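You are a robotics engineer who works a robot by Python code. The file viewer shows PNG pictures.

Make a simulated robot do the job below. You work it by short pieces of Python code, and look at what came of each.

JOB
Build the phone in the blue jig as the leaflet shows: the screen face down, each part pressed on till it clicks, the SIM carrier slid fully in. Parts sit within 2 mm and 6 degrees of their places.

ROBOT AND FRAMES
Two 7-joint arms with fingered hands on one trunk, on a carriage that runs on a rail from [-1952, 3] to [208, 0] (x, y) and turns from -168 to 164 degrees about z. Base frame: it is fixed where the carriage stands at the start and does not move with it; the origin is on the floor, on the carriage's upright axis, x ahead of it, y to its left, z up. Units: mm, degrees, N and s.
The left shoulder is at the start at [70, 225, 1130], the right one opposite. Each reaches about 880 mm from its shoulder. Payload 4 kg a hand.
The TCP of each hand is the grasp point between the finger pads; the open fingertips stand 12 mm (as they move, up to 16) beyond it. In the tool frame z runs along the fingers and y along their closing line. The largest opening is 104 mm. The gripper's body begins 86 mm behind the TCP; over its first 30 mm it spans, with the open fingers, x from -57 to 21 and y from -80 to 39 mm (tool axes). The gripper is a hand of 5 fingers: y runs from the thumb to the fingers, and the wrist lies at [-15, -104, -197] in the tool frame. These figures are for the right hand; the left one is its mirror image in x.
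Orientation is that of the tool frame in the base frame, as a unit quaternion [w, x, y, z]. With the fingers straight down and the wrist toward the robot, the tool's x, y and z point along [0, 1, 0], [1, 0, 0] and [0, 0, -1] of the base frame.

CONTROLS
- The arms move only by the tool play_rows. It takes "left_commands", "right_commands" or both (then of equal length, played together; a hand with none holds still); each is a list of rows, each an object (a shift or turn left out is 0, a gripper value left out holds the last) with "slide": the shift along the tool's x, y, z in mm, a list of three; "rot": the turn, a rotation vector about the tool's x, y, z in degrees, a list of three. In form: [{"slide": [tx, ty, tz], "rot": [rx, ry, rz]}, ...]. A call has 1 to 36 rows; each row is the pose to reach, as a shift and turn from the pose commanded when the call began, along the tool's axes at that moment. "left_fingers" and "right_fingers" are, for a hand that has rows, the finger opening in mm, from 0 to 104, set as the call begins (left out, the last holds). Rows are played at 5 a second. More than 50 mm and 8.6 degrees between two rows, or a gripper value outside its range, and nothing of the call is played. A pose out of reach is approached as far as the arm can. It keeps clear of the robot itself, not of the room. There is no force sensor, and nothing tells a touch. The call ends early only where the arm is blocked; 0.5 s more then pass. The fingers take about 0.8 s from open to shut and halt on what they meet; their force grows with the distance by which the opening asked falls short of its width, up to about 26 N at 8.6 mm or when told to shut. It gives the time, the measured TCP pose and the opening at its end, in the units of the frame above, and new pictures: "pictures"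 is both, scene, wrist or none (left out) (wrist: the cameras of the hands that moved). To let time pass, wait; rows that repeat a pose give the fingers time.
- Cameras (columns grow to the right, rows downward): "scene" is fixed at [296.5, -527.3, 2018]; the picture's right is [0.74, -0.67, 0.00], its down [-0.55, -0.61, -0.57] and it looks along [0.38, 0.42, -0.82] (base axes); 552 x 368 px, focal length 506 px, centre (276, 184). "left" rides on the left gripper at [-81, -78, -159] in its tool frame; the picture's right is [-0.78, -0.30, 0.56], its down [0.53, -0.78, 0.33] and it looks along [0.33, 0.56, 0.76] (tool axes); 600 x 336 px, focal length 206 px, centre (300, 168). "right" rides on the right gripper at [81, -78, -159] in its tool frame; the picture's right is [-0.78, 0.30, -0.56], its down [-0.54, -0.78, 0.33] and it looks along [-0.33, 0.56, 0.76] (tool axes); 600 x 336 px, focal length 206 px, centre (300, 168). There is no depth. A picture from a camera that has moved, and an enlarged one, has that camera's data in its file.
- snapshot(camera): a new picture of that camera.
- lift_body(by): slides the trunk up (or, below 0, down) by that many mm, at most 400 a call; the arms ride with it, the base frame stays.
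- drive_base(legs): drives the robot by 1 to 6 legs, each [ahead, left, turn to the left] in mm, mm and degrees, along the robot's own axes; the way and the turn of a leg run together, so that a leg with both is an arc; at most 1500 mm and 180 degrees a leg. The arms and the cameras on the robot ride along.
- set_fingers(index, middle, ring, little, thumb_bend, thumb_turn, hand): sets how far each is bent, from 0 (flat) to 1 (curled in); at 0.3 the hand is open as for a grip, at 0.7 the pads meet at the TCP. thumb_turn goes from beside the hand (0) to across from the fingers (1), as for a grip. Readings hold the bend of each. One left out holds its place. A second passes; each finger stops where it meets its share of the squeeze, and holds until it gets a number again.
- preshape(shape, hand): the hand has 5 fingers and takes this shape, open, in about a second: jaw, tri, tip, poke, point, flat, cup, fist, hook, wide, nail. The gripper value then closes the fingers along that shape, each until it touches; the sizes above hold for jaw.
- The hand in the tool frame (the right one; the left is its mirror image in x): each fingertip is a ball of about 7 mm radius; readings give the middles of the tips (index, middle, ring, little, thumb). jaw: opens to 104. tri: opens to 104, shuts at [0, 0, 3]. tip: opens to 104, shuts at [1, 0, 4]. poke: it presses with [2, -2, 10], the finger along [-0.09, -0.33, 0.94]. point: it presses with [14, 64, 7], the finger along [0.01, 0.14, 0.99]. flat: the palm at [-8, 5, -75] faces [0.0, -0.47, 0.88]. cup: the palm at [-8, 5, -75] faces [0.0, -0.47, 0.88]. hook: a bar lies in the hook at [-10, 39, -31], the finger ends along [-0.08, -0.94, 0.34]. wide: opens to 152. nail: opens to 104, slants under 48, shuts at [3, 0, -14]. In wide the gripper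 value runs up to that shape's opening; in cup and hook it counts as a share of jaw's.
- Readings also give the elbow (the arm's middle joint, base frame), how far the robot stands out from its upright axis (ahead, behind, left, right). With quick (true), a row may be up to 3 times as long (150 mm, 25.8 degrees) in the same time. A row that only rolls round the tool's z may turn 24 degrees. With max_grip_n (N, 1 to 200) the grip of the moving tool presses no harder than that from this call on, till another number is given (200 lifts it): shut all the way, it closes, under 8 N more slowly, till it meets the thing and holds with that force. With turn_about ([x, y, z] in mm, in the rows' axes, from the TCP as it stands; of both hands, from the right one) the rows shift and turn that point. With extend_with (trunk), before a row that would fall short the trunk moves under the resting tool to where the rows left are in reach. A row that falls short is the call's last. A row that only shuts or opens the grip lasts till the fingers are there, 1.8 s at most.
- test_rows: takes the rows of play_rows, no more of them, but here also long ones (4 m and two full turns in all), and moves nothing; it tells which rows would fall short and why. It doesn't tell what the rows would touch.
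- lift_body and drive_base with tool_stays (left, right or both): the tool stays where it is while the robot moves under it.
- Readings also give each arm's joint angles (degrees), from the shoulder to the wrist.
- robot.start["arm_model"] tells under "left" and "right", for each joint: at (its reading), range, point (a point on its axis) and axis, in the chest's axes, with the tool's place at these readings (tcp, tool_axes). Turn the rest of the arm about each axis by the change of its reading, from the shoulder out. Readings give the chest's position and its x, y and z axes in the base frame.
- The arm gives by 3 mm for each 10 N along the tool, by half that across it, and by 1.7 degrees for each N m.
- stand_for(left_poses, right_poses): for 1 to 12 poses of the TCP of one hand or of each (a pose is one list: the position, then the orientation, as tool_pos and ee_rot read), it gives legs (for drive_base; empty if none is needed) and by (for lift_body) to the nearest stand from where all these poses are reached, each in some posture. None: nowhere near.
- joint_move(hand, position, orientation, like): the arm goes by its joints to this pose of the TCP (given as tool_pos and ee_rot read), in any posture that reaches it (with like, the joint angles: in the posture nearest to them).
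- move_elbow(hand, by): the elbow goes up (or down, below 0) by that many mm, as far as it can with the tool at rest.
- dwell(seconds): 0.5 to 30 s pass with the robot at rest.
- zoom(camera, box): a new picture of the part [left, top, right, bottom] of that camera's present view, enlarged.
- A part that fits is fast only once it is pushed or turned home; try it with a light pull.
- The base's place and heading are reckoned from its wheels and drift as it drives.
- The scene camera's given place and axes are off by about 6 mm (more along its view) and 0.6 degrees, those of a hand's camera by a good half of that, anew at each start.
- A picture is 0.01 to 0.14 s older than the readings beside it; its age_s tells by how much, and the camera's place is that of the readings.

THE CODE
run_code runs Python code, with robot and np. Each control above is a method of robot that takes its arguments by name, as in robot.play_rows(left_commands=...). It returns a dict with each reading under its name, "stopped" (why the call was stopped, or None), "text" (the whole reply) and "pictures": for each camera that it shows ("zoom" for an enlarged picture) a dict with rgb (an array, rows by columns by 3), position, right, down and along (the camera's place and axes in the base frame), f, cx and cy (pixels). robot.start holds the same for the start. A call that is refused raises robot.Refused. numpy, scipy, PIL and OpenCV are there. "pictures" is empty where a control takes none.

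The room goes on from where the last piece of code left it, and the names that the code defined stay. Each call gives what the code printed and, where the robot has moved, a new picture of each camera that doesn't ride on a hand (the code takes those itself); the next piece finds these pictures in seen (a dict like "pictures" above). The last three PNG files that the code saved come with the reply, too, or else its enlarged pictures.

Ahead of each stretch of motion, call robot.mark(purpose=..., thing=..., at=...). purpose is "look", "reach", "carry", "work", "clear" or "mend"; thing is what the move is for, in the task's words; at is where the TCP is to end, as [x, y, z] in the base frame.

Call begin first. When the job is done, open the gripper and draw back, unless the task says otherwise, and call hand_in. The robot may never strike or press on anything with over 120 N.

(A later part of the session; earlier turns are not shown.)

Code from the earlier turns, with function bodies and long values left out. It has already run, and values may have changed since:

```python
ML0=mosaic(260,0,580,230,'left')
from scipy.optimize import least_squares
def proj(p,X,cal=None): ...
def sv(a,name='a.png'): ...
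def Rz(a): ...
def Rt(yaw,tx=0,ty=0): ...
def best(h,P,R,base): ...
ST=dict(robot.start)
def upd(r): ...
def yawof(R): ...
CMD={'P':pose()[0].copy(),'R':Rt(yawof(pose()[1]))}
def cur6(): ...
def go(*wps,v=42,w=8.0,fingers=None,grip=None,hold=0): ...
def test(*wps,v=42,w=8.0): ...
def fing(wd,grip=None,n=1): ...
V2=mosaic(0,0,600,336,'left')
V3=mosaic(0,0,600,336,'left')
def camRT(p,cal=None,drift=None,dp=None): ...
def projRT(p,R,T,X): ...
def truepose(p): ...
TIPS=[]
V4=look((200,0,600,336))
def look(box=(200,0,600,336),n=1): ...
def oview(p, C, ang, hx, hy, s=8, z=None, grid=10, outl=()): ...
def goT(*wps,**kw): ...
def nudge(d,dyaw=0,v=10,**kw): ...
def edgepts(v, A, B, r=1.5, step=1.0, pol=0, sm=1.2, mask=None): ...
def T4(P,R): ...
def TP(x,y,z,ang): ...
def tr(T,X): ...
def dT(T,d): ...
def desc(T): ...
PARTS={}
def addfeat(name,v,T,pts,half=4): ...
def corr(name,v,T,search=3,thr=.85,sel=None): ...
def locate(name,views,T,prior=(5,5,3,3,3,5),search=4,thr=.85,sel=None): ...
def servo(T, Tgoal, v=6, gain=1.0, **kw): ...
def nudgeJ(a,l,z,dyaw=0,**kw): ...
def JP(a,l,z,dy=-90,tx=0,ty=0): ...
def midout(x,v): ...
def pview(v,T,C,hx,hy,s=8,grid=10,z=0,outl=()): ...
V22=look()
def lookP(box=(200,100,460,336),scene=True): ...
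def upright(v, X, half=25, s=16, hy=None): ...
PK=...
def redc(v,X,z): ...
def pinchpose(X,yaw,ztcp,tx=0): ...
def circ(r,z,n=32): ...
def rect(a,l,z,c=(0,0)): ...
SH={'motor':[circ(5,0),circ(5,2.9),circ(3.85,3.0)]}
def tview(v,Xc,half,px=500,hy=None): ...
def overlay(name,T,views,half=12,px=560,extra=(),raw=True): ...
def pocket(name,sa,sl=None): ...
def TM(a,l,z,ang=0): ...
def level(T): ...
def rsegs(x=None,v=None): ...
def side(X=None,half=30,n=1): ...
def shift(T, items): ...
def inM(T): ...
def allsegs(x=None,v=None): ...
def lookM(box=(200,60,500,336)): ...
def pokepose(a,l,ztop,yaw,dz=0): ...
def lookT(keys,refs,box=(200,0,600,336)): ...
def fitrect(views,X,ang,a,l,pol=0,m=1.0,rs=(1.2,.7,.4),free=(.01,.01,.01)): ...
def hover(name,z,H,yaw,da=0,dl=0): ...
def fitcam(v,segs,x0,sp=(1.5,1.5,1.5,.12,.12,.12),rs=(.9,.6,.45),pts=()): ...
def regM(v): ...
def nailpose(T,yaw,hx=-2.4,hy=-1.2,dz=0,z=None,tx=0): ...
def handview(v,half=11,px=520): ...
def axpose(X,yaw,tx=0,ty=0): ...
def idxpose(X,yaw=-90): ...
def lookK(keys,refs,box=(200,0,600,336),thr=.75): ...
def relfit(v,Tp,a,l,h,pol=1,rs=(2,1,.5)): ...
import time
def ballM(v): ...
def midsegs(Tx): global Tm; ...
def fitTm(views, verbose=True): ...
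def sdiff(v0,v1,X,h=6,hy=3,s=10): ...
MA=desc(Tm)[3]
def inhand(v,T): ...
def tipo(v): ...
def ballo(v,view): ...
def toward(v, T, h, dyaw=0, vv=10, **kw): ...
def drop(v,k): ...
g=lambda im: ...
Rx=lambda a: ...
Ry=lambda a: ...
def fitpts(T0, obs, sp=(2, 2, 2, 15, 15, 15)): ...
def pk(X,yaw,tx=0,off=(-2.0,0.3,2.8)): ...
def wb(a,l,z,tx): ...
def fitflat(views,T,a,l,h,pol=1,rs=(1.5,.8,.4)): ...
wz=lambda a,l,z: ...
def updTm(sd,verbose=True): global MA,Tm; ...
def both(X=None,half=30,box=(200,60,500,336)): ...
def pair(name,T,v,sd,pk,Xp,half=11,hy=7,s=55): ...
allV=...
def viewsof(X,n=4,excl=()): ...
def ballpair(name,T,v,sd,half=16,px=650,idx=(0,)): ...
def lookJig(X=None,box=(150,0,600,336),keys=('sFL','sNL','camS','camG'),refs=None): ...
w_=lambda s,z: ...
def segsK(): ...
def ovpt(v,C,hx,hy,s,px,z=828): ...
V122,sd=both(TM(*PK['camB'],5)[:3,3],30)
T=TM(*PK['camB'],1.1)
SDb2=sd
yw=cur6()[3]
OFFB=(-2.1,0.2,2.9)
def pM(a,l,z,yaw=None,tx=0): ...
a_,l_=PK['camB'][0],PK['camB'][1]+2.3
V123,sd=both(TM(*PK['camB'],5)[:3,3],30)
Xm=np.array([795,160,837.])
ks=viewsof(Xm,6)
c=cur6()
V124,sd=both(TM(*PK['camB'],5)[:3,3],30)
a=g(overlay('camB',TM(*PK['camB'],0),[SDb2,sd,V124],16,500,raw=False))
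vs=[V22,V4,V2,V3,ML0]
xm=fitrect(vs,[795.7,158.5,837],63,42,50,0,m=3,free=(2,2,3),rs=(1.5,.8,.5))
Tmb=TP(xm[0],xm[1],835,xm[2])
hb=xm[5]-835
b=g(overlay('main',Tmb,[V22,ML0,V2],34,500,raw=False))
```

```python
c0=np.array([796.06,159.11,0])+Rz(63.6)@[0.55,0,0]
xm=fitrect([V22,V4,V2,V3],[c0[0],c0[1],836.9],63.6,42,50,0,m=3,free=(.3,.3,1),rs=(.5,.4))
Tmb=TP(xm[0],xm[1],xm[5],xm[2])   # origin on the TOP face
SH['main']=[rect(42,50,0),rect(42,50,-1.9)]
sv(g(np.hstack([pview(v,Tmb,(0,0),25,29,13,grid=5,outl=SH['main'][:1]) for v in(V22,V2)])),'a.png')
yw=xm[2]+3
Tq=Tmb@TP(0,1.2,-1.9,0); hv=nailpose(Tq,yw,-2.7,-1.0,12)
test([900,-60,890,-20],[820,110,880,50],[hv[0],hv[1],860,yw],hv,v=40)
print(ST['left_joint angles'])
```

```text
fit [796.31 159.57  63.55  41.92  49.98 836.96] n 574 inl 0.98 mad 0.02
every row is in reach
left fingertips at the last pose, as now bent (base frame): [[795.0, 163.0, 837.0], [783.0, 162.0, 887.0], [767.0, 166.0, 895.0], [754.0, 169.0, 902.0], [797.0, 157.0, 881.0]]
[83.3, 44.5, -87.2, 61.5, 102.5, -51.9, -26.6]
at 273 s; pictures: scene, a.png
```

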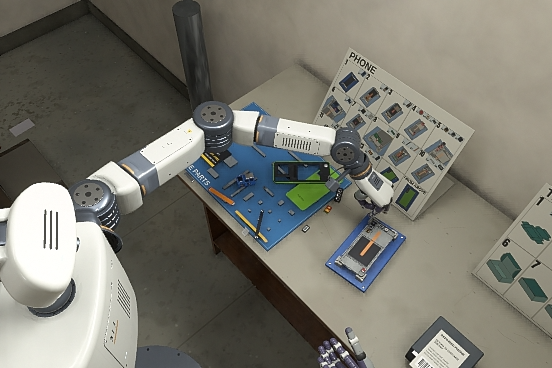

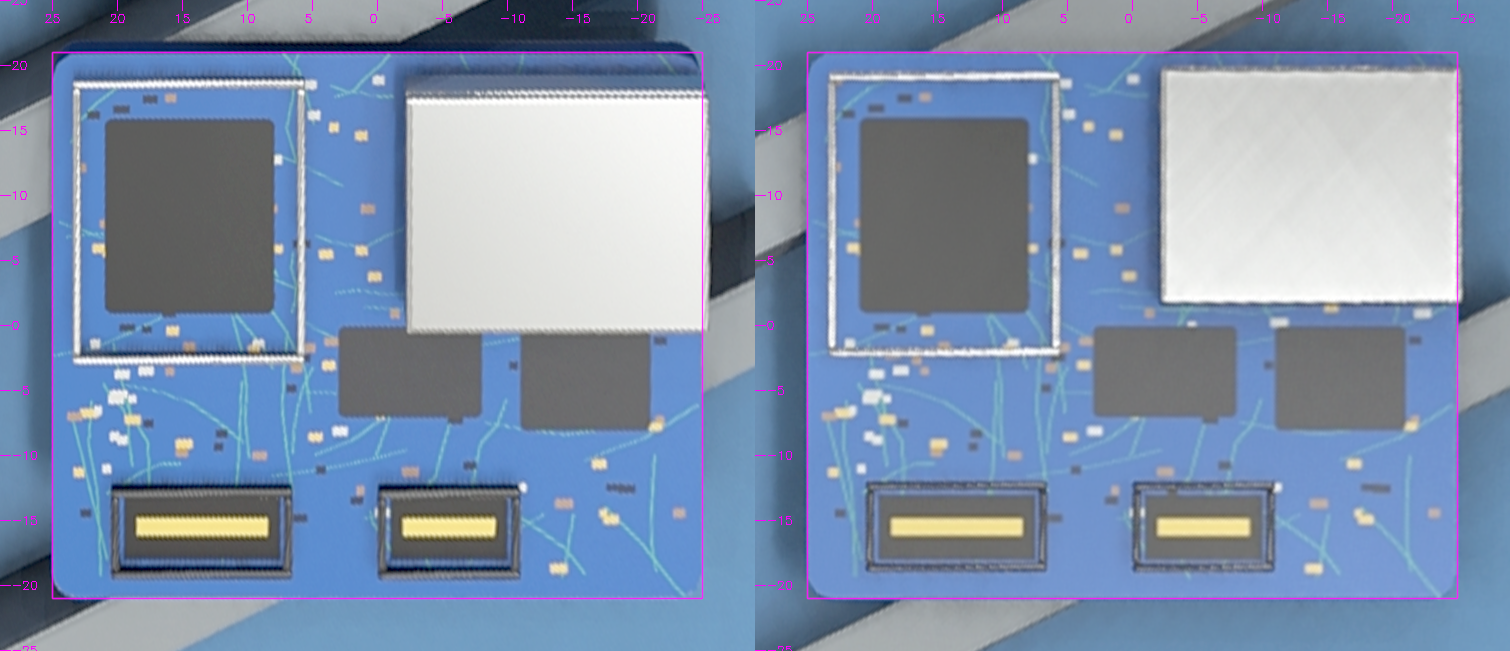

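```python
PARTS['main']=[]
for v in(V22,V2): addfeat('main',v,Tmb,[(-12,-18),(-7,19),(-6,-20.5),(-5,-9.5),(13,2),(5,2),(-7,2),(-8,12),(14,19),(3,10),(-17,-15)],half=3)
robot.mark(purpose='reach',thing='mainboard',at=nailpose(Tq,yw,-2.7,-1.0,0)[:3])
upd(robot.preshape(shape='nail',hand='left'))
OFF=np.zeros(3)
goT([900,-60,892,-20],[820,110,882,50],[hv[0],hv[1],862,yw],hv,v=34,w=8.4,fingers=43,grip=10)
print(ST['left_fingertips'],ST['left_joint angles'])
time.sleep(1); SKb=side([796,160,837],60); V125=look((150,0,600,336))
Tq_=locate('main',[V125],Tmb,prior=(3,3,3,.2,.2,.5)); print(desc(inhand(V125,Tq_)))
sv(ballpair('main',Tq_,V125,SKb,50,750,(0,1)),'a.png')
```

```text
t 278.6 at [791.3 162.4 838.7] err [-1.85  0.3  -0.76] rot err [-0.16 -0.2  -0.2 ] w 43.4
[[-0.4, 28.9, -13.8], [9.5, -4.3, -47.6], [24.6, -6.8, -55.2], [35.6, -8.5, -61.9], [-0.9, -28.9, -15.0]] [80.1, 81.0, -98.6, 119.0, 57.1, -104.3, 142.4]
side reg 7 [-0.62 -0.38 -0.17 -0.07  0.13 -0.11]
main n [10] rms 0.03 mm [795.19 159.02 836.09  63.54  -0.05  -0.02] sd [0.11 0.24 0.42 0.19 0.19 0.11]
[  -4.9    -1.53    2.63   92.81    0.11 -179.77]
at 279 s; pictures: scene, a.png
```

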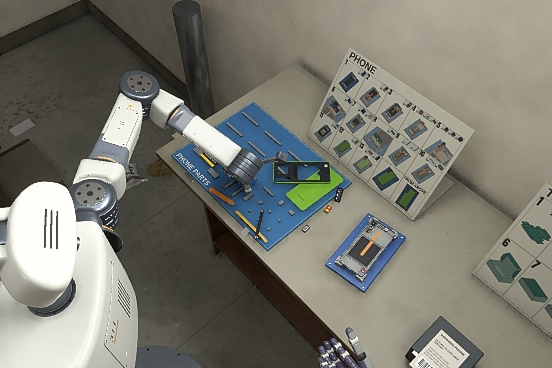

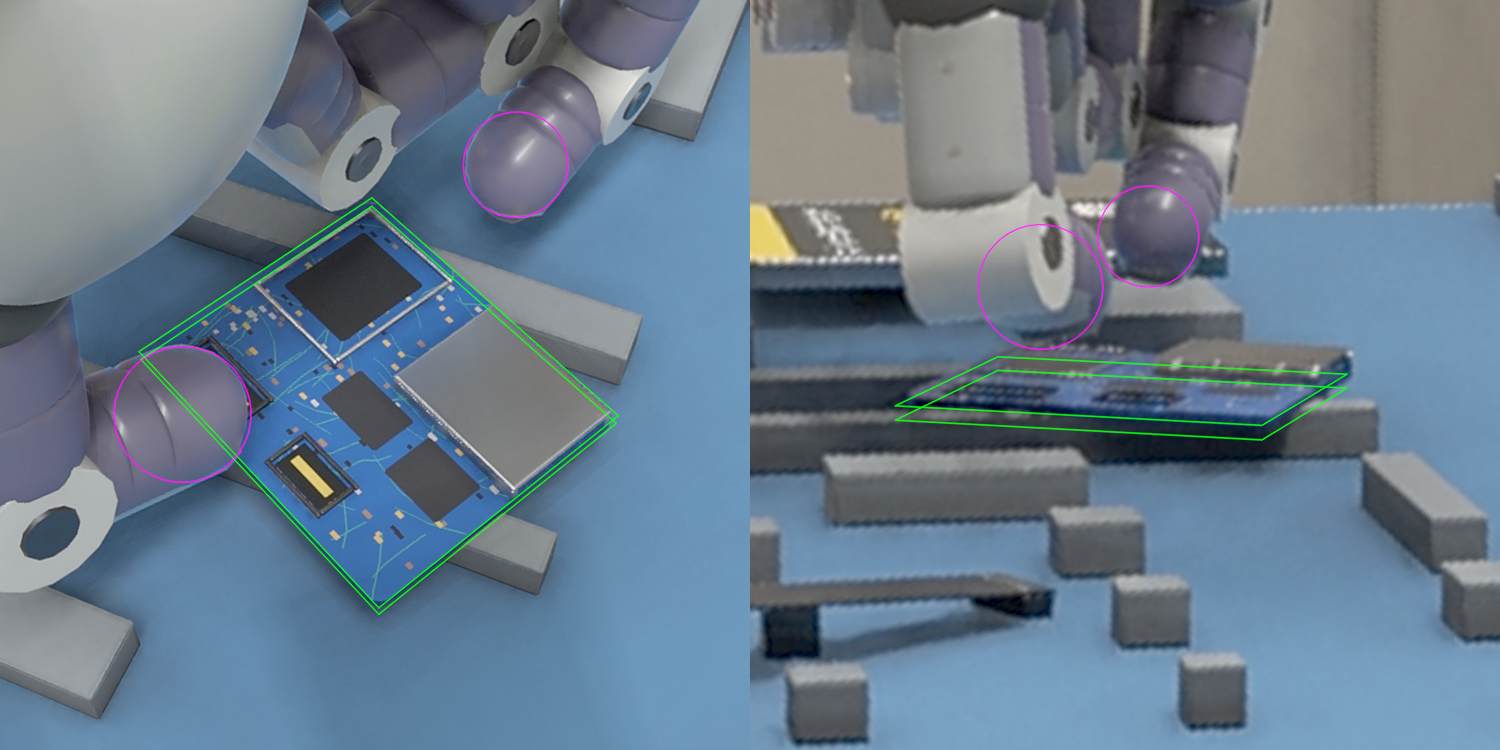

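```python
def topart(v,T,h,yawoff,vv=6,**kw):
    # bring the part's origin to tool coordinates h, with hand yaw = part yaw + yawoff (as measured in view v)
    Th=T4(*truepose(v)); c=cur6(); dy=(desc(T)[3]+yawoff-yawof(Th[:3,:3])+180)%360-180
    Pn=T[:3,3]-Rt(c[3]+dy,c[4],c[5])@np.array(h,float); d=Pn-Th[:3,3]; print('move',d,'dyaw',dy)
    return go(list(c+np.r_[d[0],d[1],d[2]*.45,dy,0,0]),list(c+np.r_[d,dy,0,0]),v=vv,**kw)
topart(V125,Tq_,[-1.8,-0.3,-9.0],0.5)
time.sleep(1); SKb=side([796,160,837],60); V126=look((150,0,600,336))
Tq_=locate('main',[V126],Tq_,prior=(3,3,3,.2,.2,.5)); print(desc(inhand(V126,Tq_)),V126['tips'][[0,4]])
sv(ballpair('main',Tq_,V126,SKb,40,750,(0,1)),'a.png')
```

```text
move [  2.4   -2.33 -11.61] dyaw -2.304613611994114
t 279.7 at [795.7 160.4 828.9] err [0.15 0.63 1.04] rot err [-0.25 -0.06  0.1 ] w 43.4
side reg 7 [-0.81 -0.45 -0.12 -0.06  0.11 -0.11]
main n [8] rms 0.02 mm [796.34 160.01 836.21  63.56  -0.06  -0.02] sd [0.13 0.28 0.45 0.19 0.19 0.14]
[  -0.77   -0.1    -7.31   90.79    0.25 -179.85] [[ -0.4  28.9 -13.8]
 [ -0.9 -28.9 -15. ]]
at 280 s; pictures: scene, a.png
```

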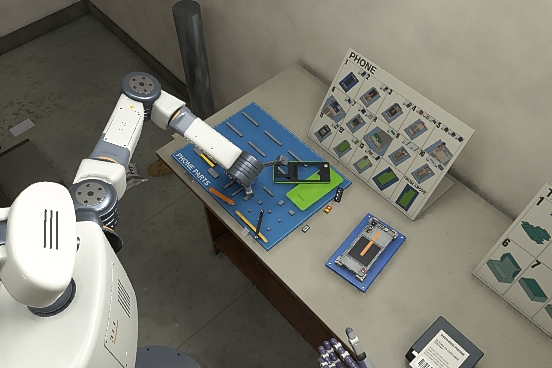

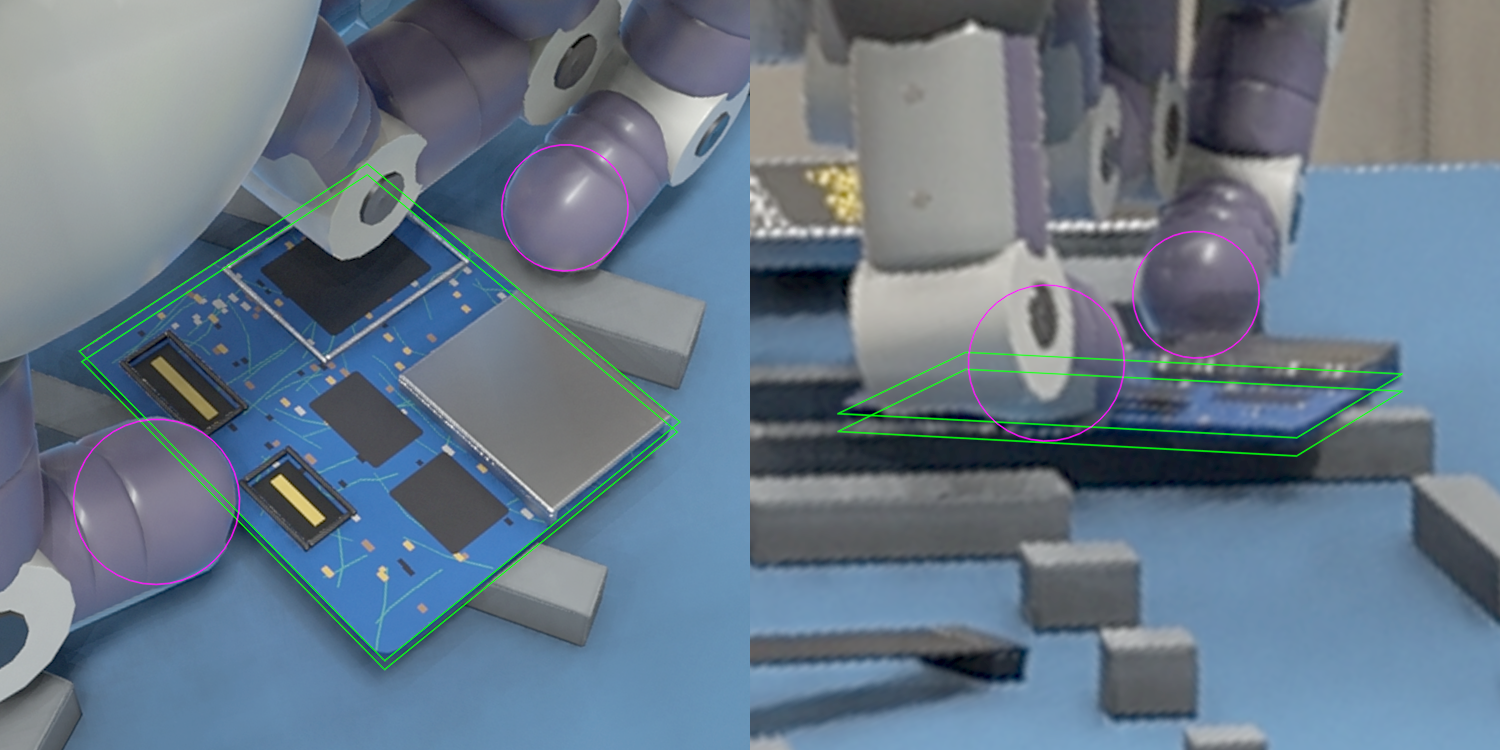

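```python
nudge(CMD['R']@np.array([0.6,0.2,2.2]),v=4)
time.sleep(1); SKb=side([796,160,837],60); V127=look((150,0,600,336))
Tq_=locate('main',[V127],Tq_,prior=(3,3,3,.2,.2,.5)); print(desc(inhand(V127,Tq_)),V127['tips'][[0,4]])
sv(ballpair('main',Tq_,V127,SKb,36,750,(0,1)),'a.png')
```

```text
t 280.2 at [794.9 161.3 828.7] err [-0.2   1.08  3.04] rot err [-0.16 -0.2   0.1 ] w 43.7
side reg 7 [-1.18 -0.27  0.08 -0.06  0.08 -0.12]
main n [8] rms 0.02 mm [795.32 160.44 837.15  63.51  -0.06  -0.  ] sd [0.13 0.28 0.44 0.19 0.19 0.14]
[  -0.79   -0.61   -8.45   90.84    0.11 -179.75] [[ -0.4  28.9 -13.8]
 [ -0.9 -28.9 -15. ]]
at 282 s; pictures: scene, a.png
```

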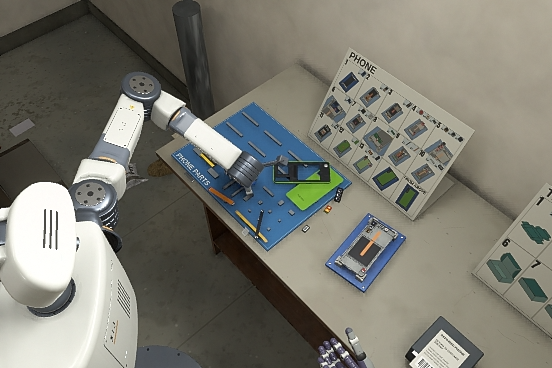

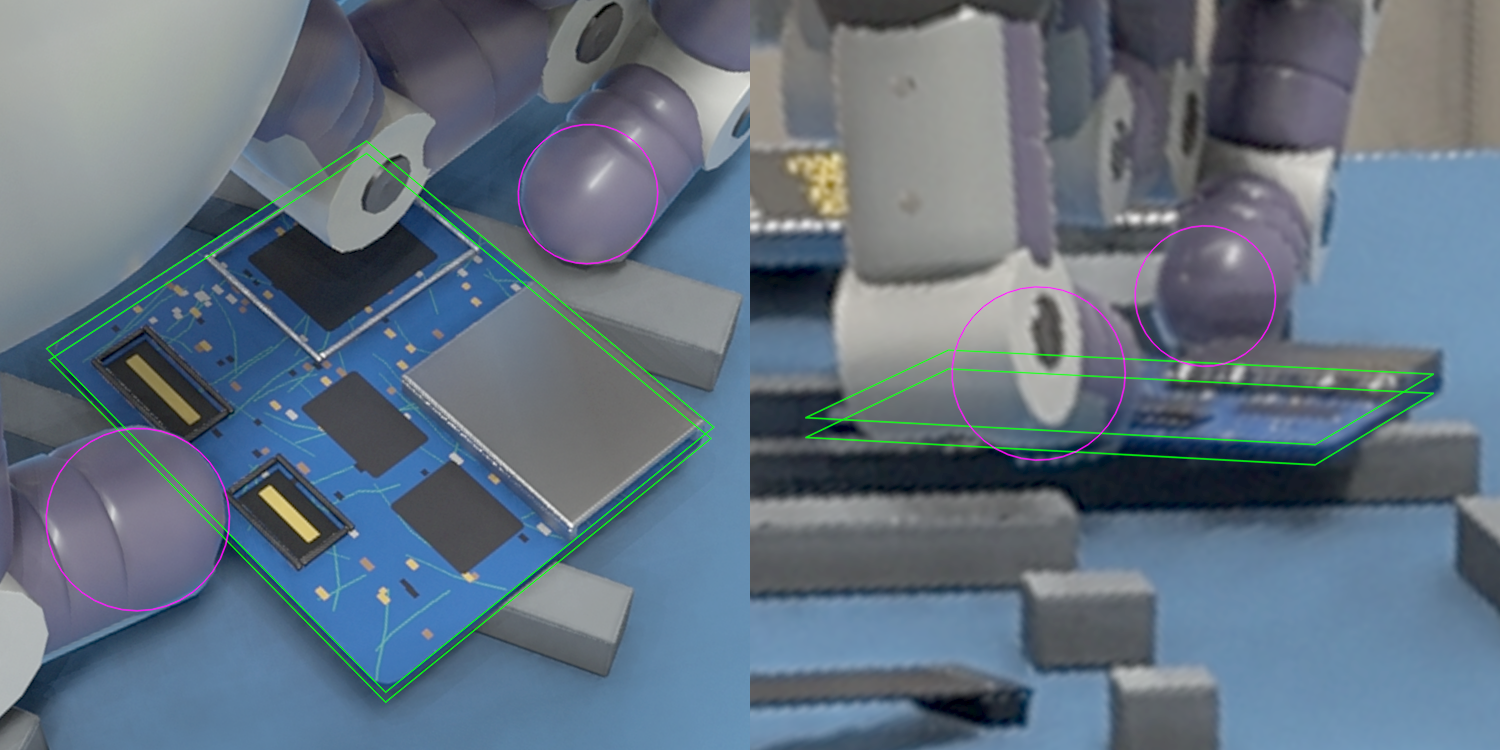

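```python
fing(0,10)
time.sleep(1); SKb=side([796,160,837],60); V128=look((150,0,600,336))
Tq_=locate('main',[V128],Tq_,prior=(3,3,3,3,3,3)); print(desc(inhand(V128,Tq_)),V128['tips'][[0,4]])
sv(ballpair('main',Tq_,V128,SKb,36,750,(0,1)),'a.png')
```

```text
w 36.0 [[-1.3, 25.4, -13.6], [9.1, -2.9, -54.0], [25.9, -7.5, -60.6], [36.4, -6.9, -66.8], [-1.8, -27.3, -15.1]] [-0.2   1.08  3.34]
side reg 7 [-1.24 -0.37  0.08 -0.06  0.08 -0.12]
main n [8] rms 0.02 mm [795.43 160.57 837.19  63.33  -0.11  -0.04] sd [0.26 0.54 0.85 0.71 0.65 0.22]
[  -0.84   -0.45   -8.18   91.12    0.25 -179.65] [[ -1.3  25.4 -13.6]
 [ -1.8 -27.3 -15.1]]
at 283 s; pictures: scene, a.png
```

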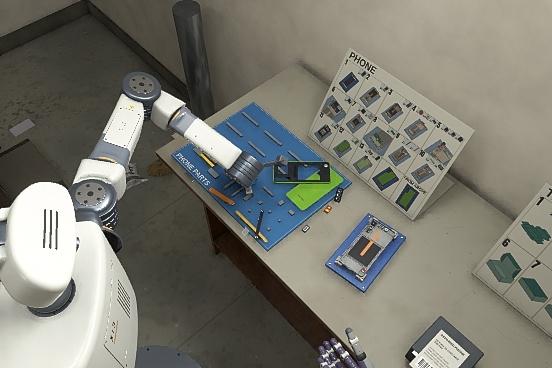

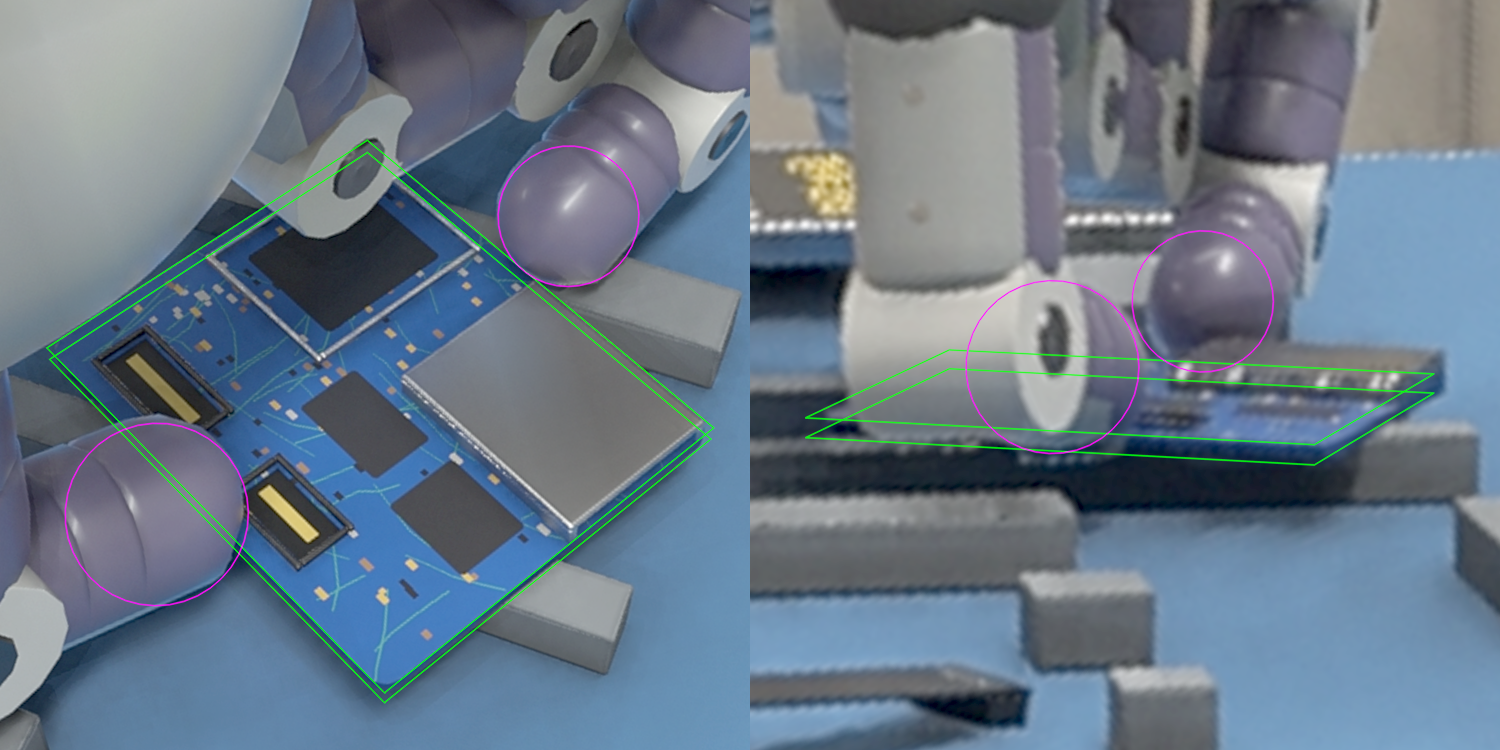

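```python
robot.mark(purpose='carry',thing='mainboard',at=list(TM(46.5,-9.7,-4)[:3,3]))
H0=inhand(V128,Tq_)
nudge([0,0,12],v=5)
time.sleep(1); SKb=side([796,160,837],60); V129=look((150,0,600,336))
T=locate('main',[V129],T4(*truepose(V129))@H0,prior=(3,3,3,10,10,3)); H=inhand(V129,T); print(desc(H),V129['tips'][[0,4]],V129['w'])
sv(ballpair('main',T,V129,SKb,36,750,(0,1)),'a.png')
```

```text
t 284.5 at [794.8 161.3 839.6] err [-0.3   1.08  1.94] rot err [-0.27 -0.17  0.21] w 34.6
side reg 7 [-0.88 -0.28  0.03 -0.07  0.1  -0.12]
main n [9] rms 0.05 mm [796.   160.1  847.92  64.33   1.83   0.27] sd [0.22 0.46 0.72 0.58 0.55 0.17]
[  -1.64   -0.59   -8.31   90.12   -1.66 -179.46] [[ -0.9  24.6 -13.2]
 [ -1.7 -27.1 -15.4]] 34.6
at 285 s; pictures: scene, a.png
```

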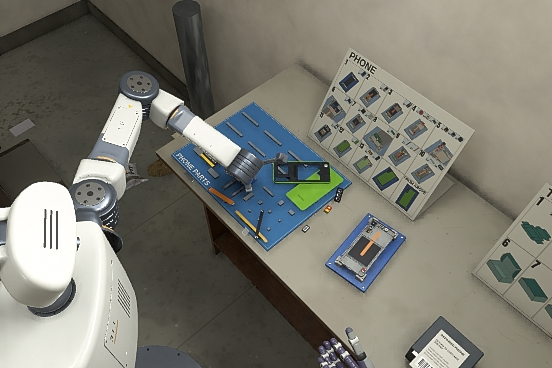

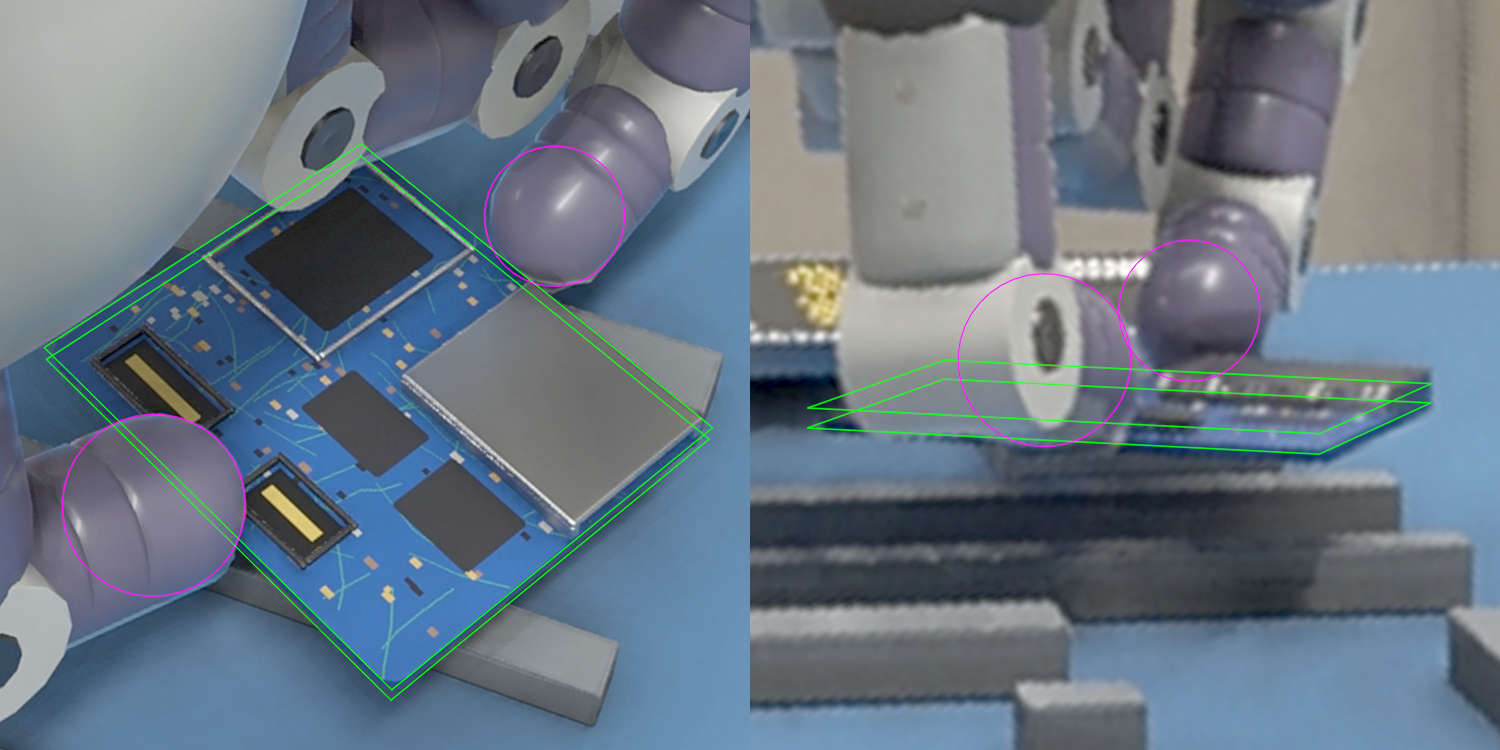

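```python
PK['main']=(46.45,-9.55)
yw=cur6()[3]+(MA-desc(T)[3]+0.2); hv=hover('main',11.5,H,yw); OFF=np.array([0.3,0.6,-0.5]); print(hv)
goT([800,152,858,62],[880,-80,866,25],[hv[0]-3,hv[1]+14,862,yw],hv,v=26,w=5)
V130,sd=both(TM(*PK['main'],5)[:3,3],45,box=(200,20,520,336))
T=locate('main',[V130],T4(*truepose(V130))@H,prior=(3,3,3,5,5,3)); print(inM(T),V130['tips'][[0,4]],V130['w'])
SH['main']=[rect(42,50,0),rect(42,50,-1.2),rect(18,23,2.7,(10.7,-13.8))]
sv(pair('main',T,V130,sd,pocket('main',42.7,50.7),TM(*PK['main'],6)[:3,3],42,26,17),'a.png')
```

```text
[np.float64(933.979714573533), np.float64(-227.97112154918054), np.float64(852.4841163302866), np.float64(8.489393654308621)]
t 288.6 at [ 932.9 -228.2  853.7] err [-0.78  0.37  0.72] rot err [-0.16 -0.01 -0.14] w 35.3
side reg 7 [-0.64 -0.09  0.1  -0.1   0.11 -0.12]
phone shift [-0.06 -0.55  0.22] n 6 rms 0.04
regM pts 4 inl 55 dp [-0.44 -0.23  0.25  0.07  0.16 -0.07] true [ 932.46 -228.43  853.95] -cmd [-1.22  0.14  0.97]
main n [9] rms 0.05 mm [ 931.69 -230.2   862.24    5.71    0.9     1.72] sd [0.28 0.46 0.76 0.56 0.63 0.17]
[44.44 -9.71 12.94 -2.7   0.79  1.77] [[ -2.2  25.1 -13.1]
 [ -1.9 -27.8 -14.4]] 35.3
at 289 s; pictures: scene, a.png
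```

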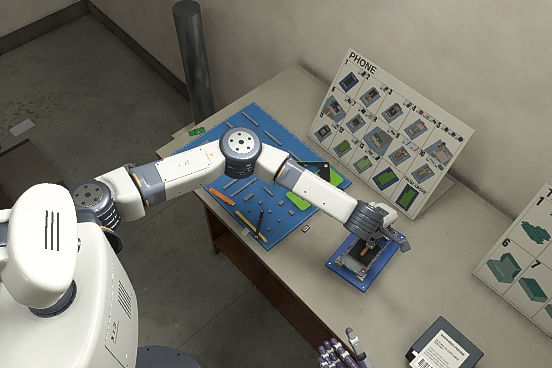

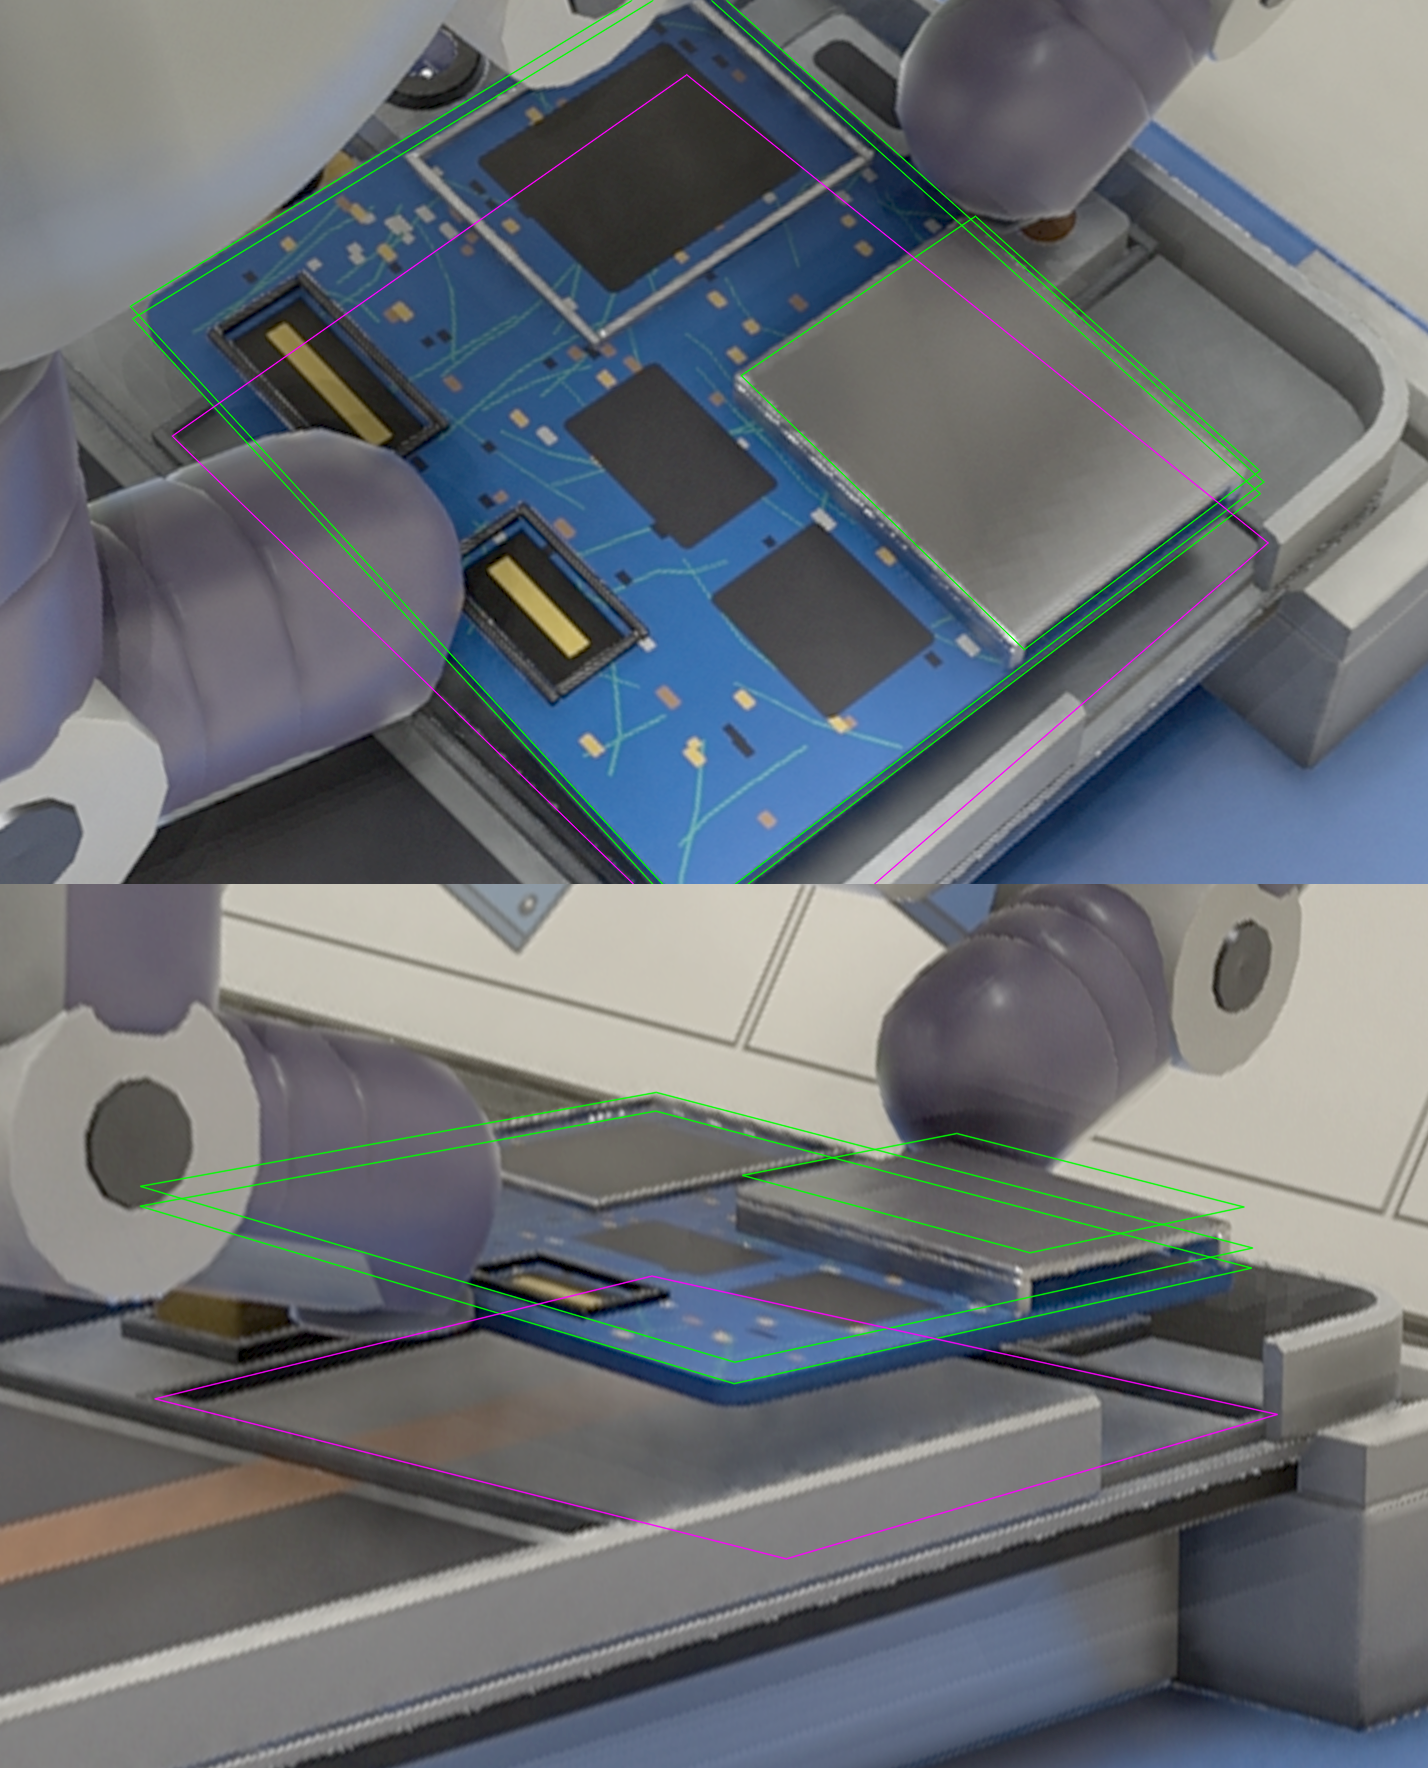

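```python
def unb(sd):
    q=dict(sd); q['dp']=sd['dp']+np.array([0.08,-0.08,-0.3,0,0,0]); return q
def fitpart(T0,views,segs,name=None,prior=(3,3,3,5,5,3),rs=(1.5,.8,.5),pts=(),verbose=True):
    # segs: list of (A,B,pol,viewindex or None) in the part frame; joint fit with the part's texture features
    d=np.zeros(6); rob=lambda z:np.sign(z)*np.sqrt(2*np.log1p(z*z/2))
    for r in rs:
        T=dT(T0,d); D=[]; C=[]
        for i,v in enumerate(views):
            RT=camRT(v); k0=v['f']/np.linalg.norm(T[:3,3]-RT[1])
            for A,B,pol,vi in segs:
                if vi is not None and vi!=i: continue
                A=np.array(A,float); B=np.array(B,float); t,U,N,k=edgepts(v,tr(T,A),tr(T,B),r*(3 if v['cam']=='right' else 1),pol=pol)
                if len(t)>1: D.append((v,RT,A+np.outer(t,B-A),U,N,k0,1/np.sqrt(max(len(t),4)/4)))
            if name:
                cs=corr(name,v,T,max(r*2,1.5),.85 if v['cam']!='right' else .8)
                if cs: C.append((v,RT,np.array([c[0] for c in cs]),np.array([c[1] for c in cs]),k0))
        def f(d):
            T=dT(T0,d); o=[rob(((projRT(v,*RT,tr(T,X))-U)*N).sum(1)/k0/.1)*w for v,RT,X,U,N,k0,w in D]
            o+=[rob(((projRT(v,*RT,tr(T,X))-U)/k0/.1).ravel()) for v,RT,X,U,k0 in C]
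            o+=[(proj(q,tr(T,X))-uv)/(q['f']/np.linalg.norm(T[:3,3]-q['position']))/s_ for q,X,uv,s_ in pts]
            return np.r_[np.concatenate(o),d/np.array(prior)]
        s=least_squares(f,d); d=s.x
    T=dT(T0,d)
    if verbose: print('fitpart',[len(c[2]) for c in C],'edges',len(D),'rms %.2f'%np.sqrt(np.mean(s.fun[:-6]**2)),'sd',np.sqrt(np.diag(np.linalg.inv(s.jac.T@s.jac))))
    return T
su=unb(sd); T1=shift(T,[(V130,0,0),(su,-0.3,1.4)])
T2=fitpart(T1,[V130,su],[],'main'); print(inM(T2))
sv(pair('main',T2,V130,su,pocket('main',42.7,50.7),TM(*PK['main'],6)[:3,3],42,26,17)[884:],'a.png')
```

```text
shift [ 0.63  1.12 -1.73] res [-0.1  -0.01  0.1   0.01]
fitpart [9, 6] edges 0 rms 0.86 sd [0.04 0.05 0.05 0.15 0.3  0.09]
[45.12 -9.09 11.65 -2.77  0.41  2.52]
at 289 s; pictures: a.png
```

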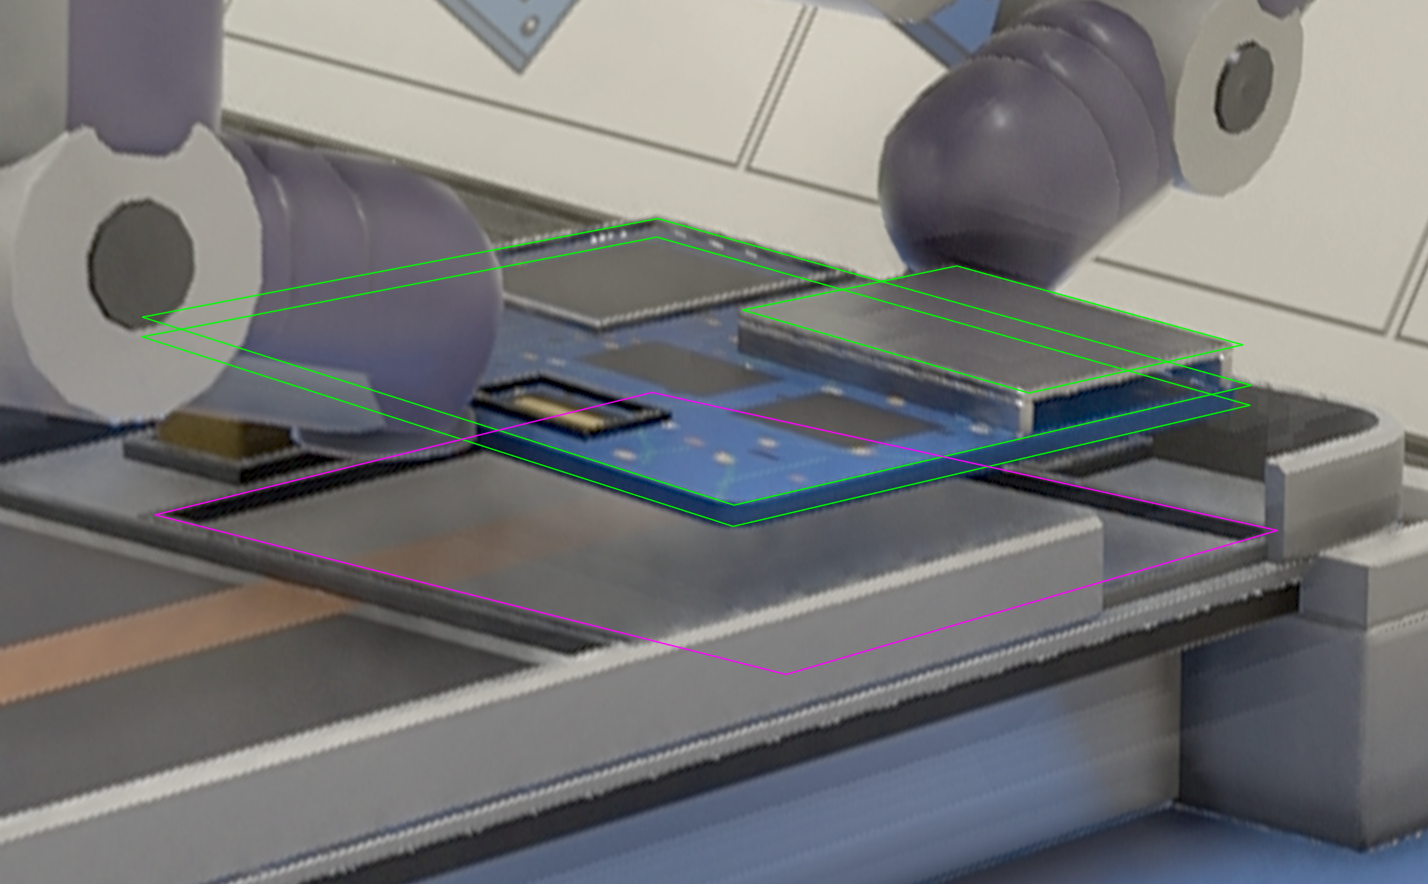

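```python
H=inhand(V130,T2)
servo(T2,TM(46.45,-9.45,7.8),v=3)
def meas(name,pk_,H,box=(200,20,520,336),half=45,segs=()):
    v,sd=both(TM(*PK[pk_],5)[:3,3],half,box=box); su=unb(sd)
    T=fitpart(T4(*truepose(v))@H,[v,su],segs,name,verbose=False); print(name,inM(T),'w',v['w']); return v,su,T
V131,su,T=meas('main','main',H)
sv(pair('main',T,V131,su,pocket('main',42.7,50.7),TM(*PK['main'],4)[:3,3],42,22,15),'a.png')
```

```text
t 289.6 at [ 934.4 -229.1  849.8] err [-0.7  -0.1   0.69] rot err [-0.08 -0.13 -0.15] w 34.6
side reg 7 [-0.8  -0.02 -0.19 -0.07  0.09 -0.13]
phone shift [-0.03 -0.53  0.17] n 5 rms 0.03
regM pts 3 inl 51 dp [ 0.28 -0.67  0.34 -0.01 -0.    0.07] true [ 934.68 -229.77  850.14] -cmd [-0.42 -0.76  1.03]
main [ 47.14 -11.12   7.97   2.18  -0.65  -0.37] w 34.6
at 290 s; pictures: scene, a.png
```

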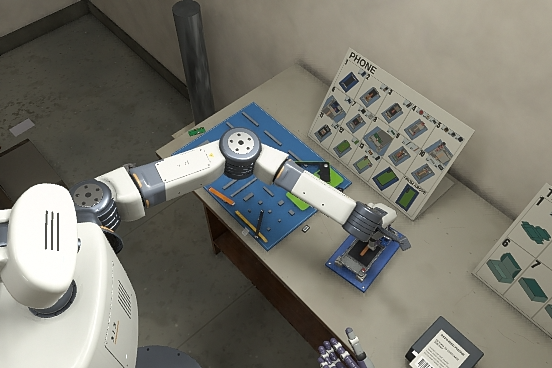

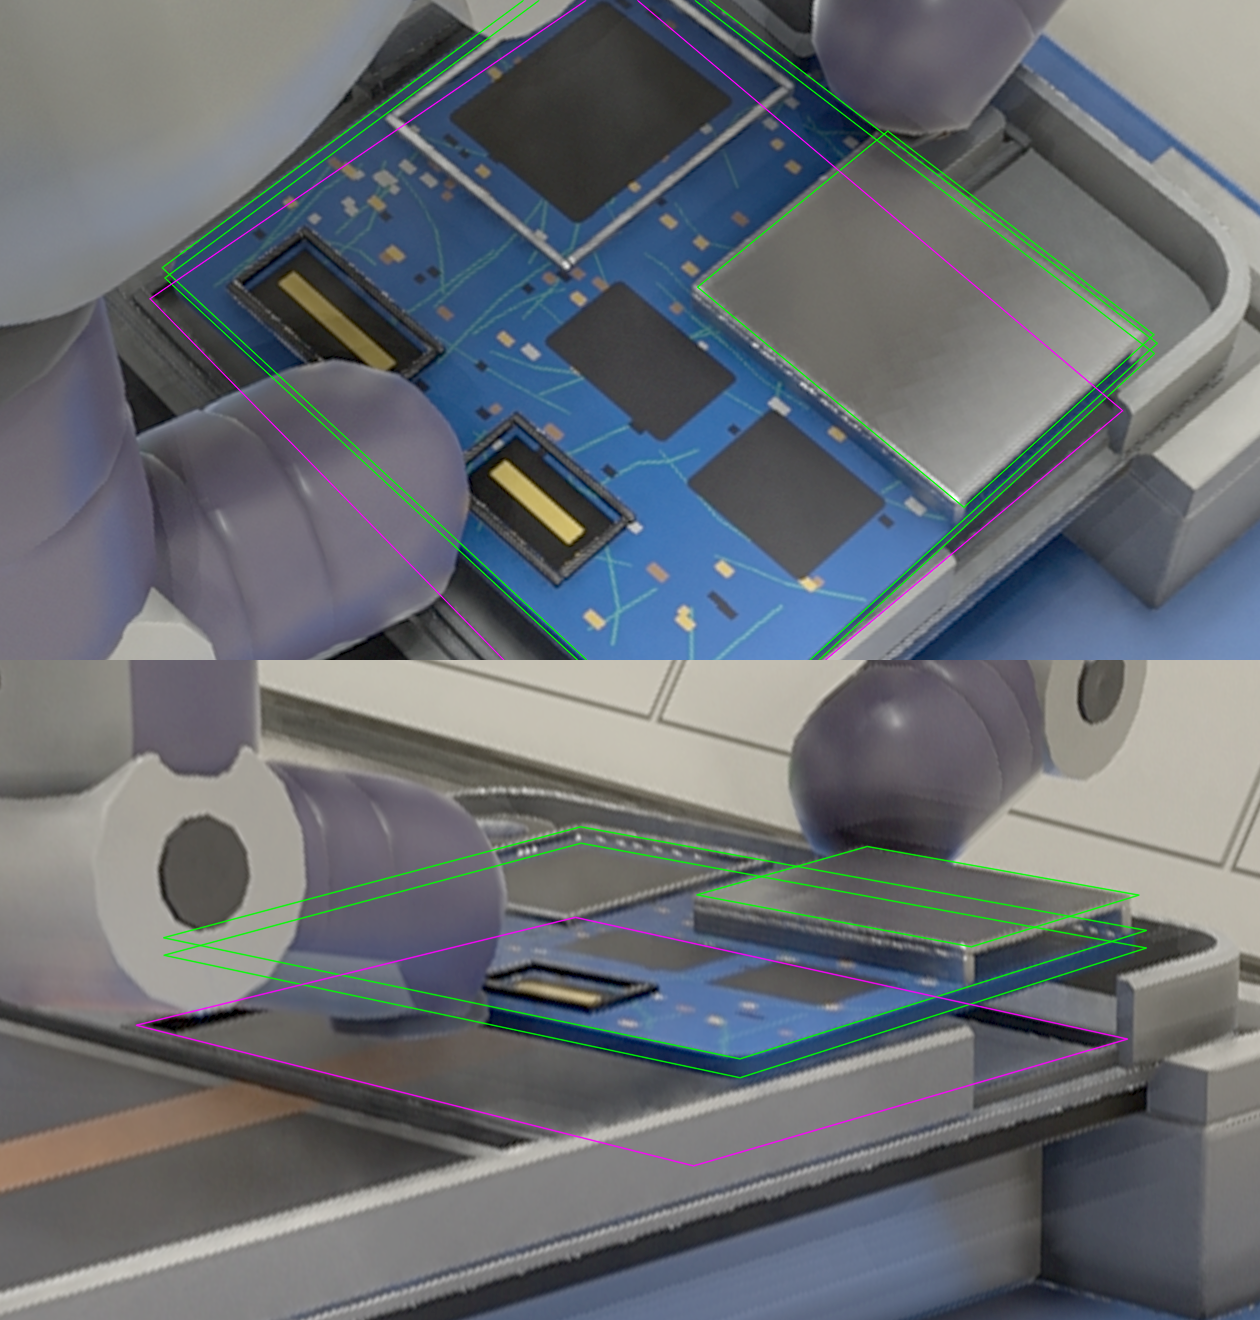

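```python
H=inhand(V131,T); print(V131['tips'][[0,4]])
d=inM(T); Tg_=TM(46.45,-9.55,7.6)@T4(np.zeros(3),Ry(d[4])@Rx(d[5]))
servo(T,Tg_,v=1.0,w=1.0)
V132,su,T=meas('main','main',H); print(V132['tips'][[0,4]])
sv(pair('main',T,V132,su,pocket('main',42.7,50.7),TM(*PK['main'],4)[:3,3],42,22,15),'a.png')
```

```text
[[ -2.   24.4 -13. ]
 [ -1.9 -27.8 -14.4]]
t 290.7 at [ 933.9 -226.1  850.3] err [-0.38  1.48  1.56] rot err [-0.08 -0.01  0.15] w 34.5
side reg 7 [-0.75  0.03 -0.09 -0.08  0.1  -0.13]
phone shift [-0.05 -0.56  0.17] n 5 rms 0.03
regM pts 3 inl 51 dp [ 1.89  2.22 -0.4  -0.03  0.07 -0.03] true [ 933.41 -226.79  849.25] -cmd [-0.86  0.78  0.51]
main [46.19 -7.62  6.97 -0.57 -0.53  0.28] w 34.5
[[ -2.   24.4 -13. ]
 [ -1.9 -27.8 -14.4]]
at 291 s; pictures: scene, a.png
```

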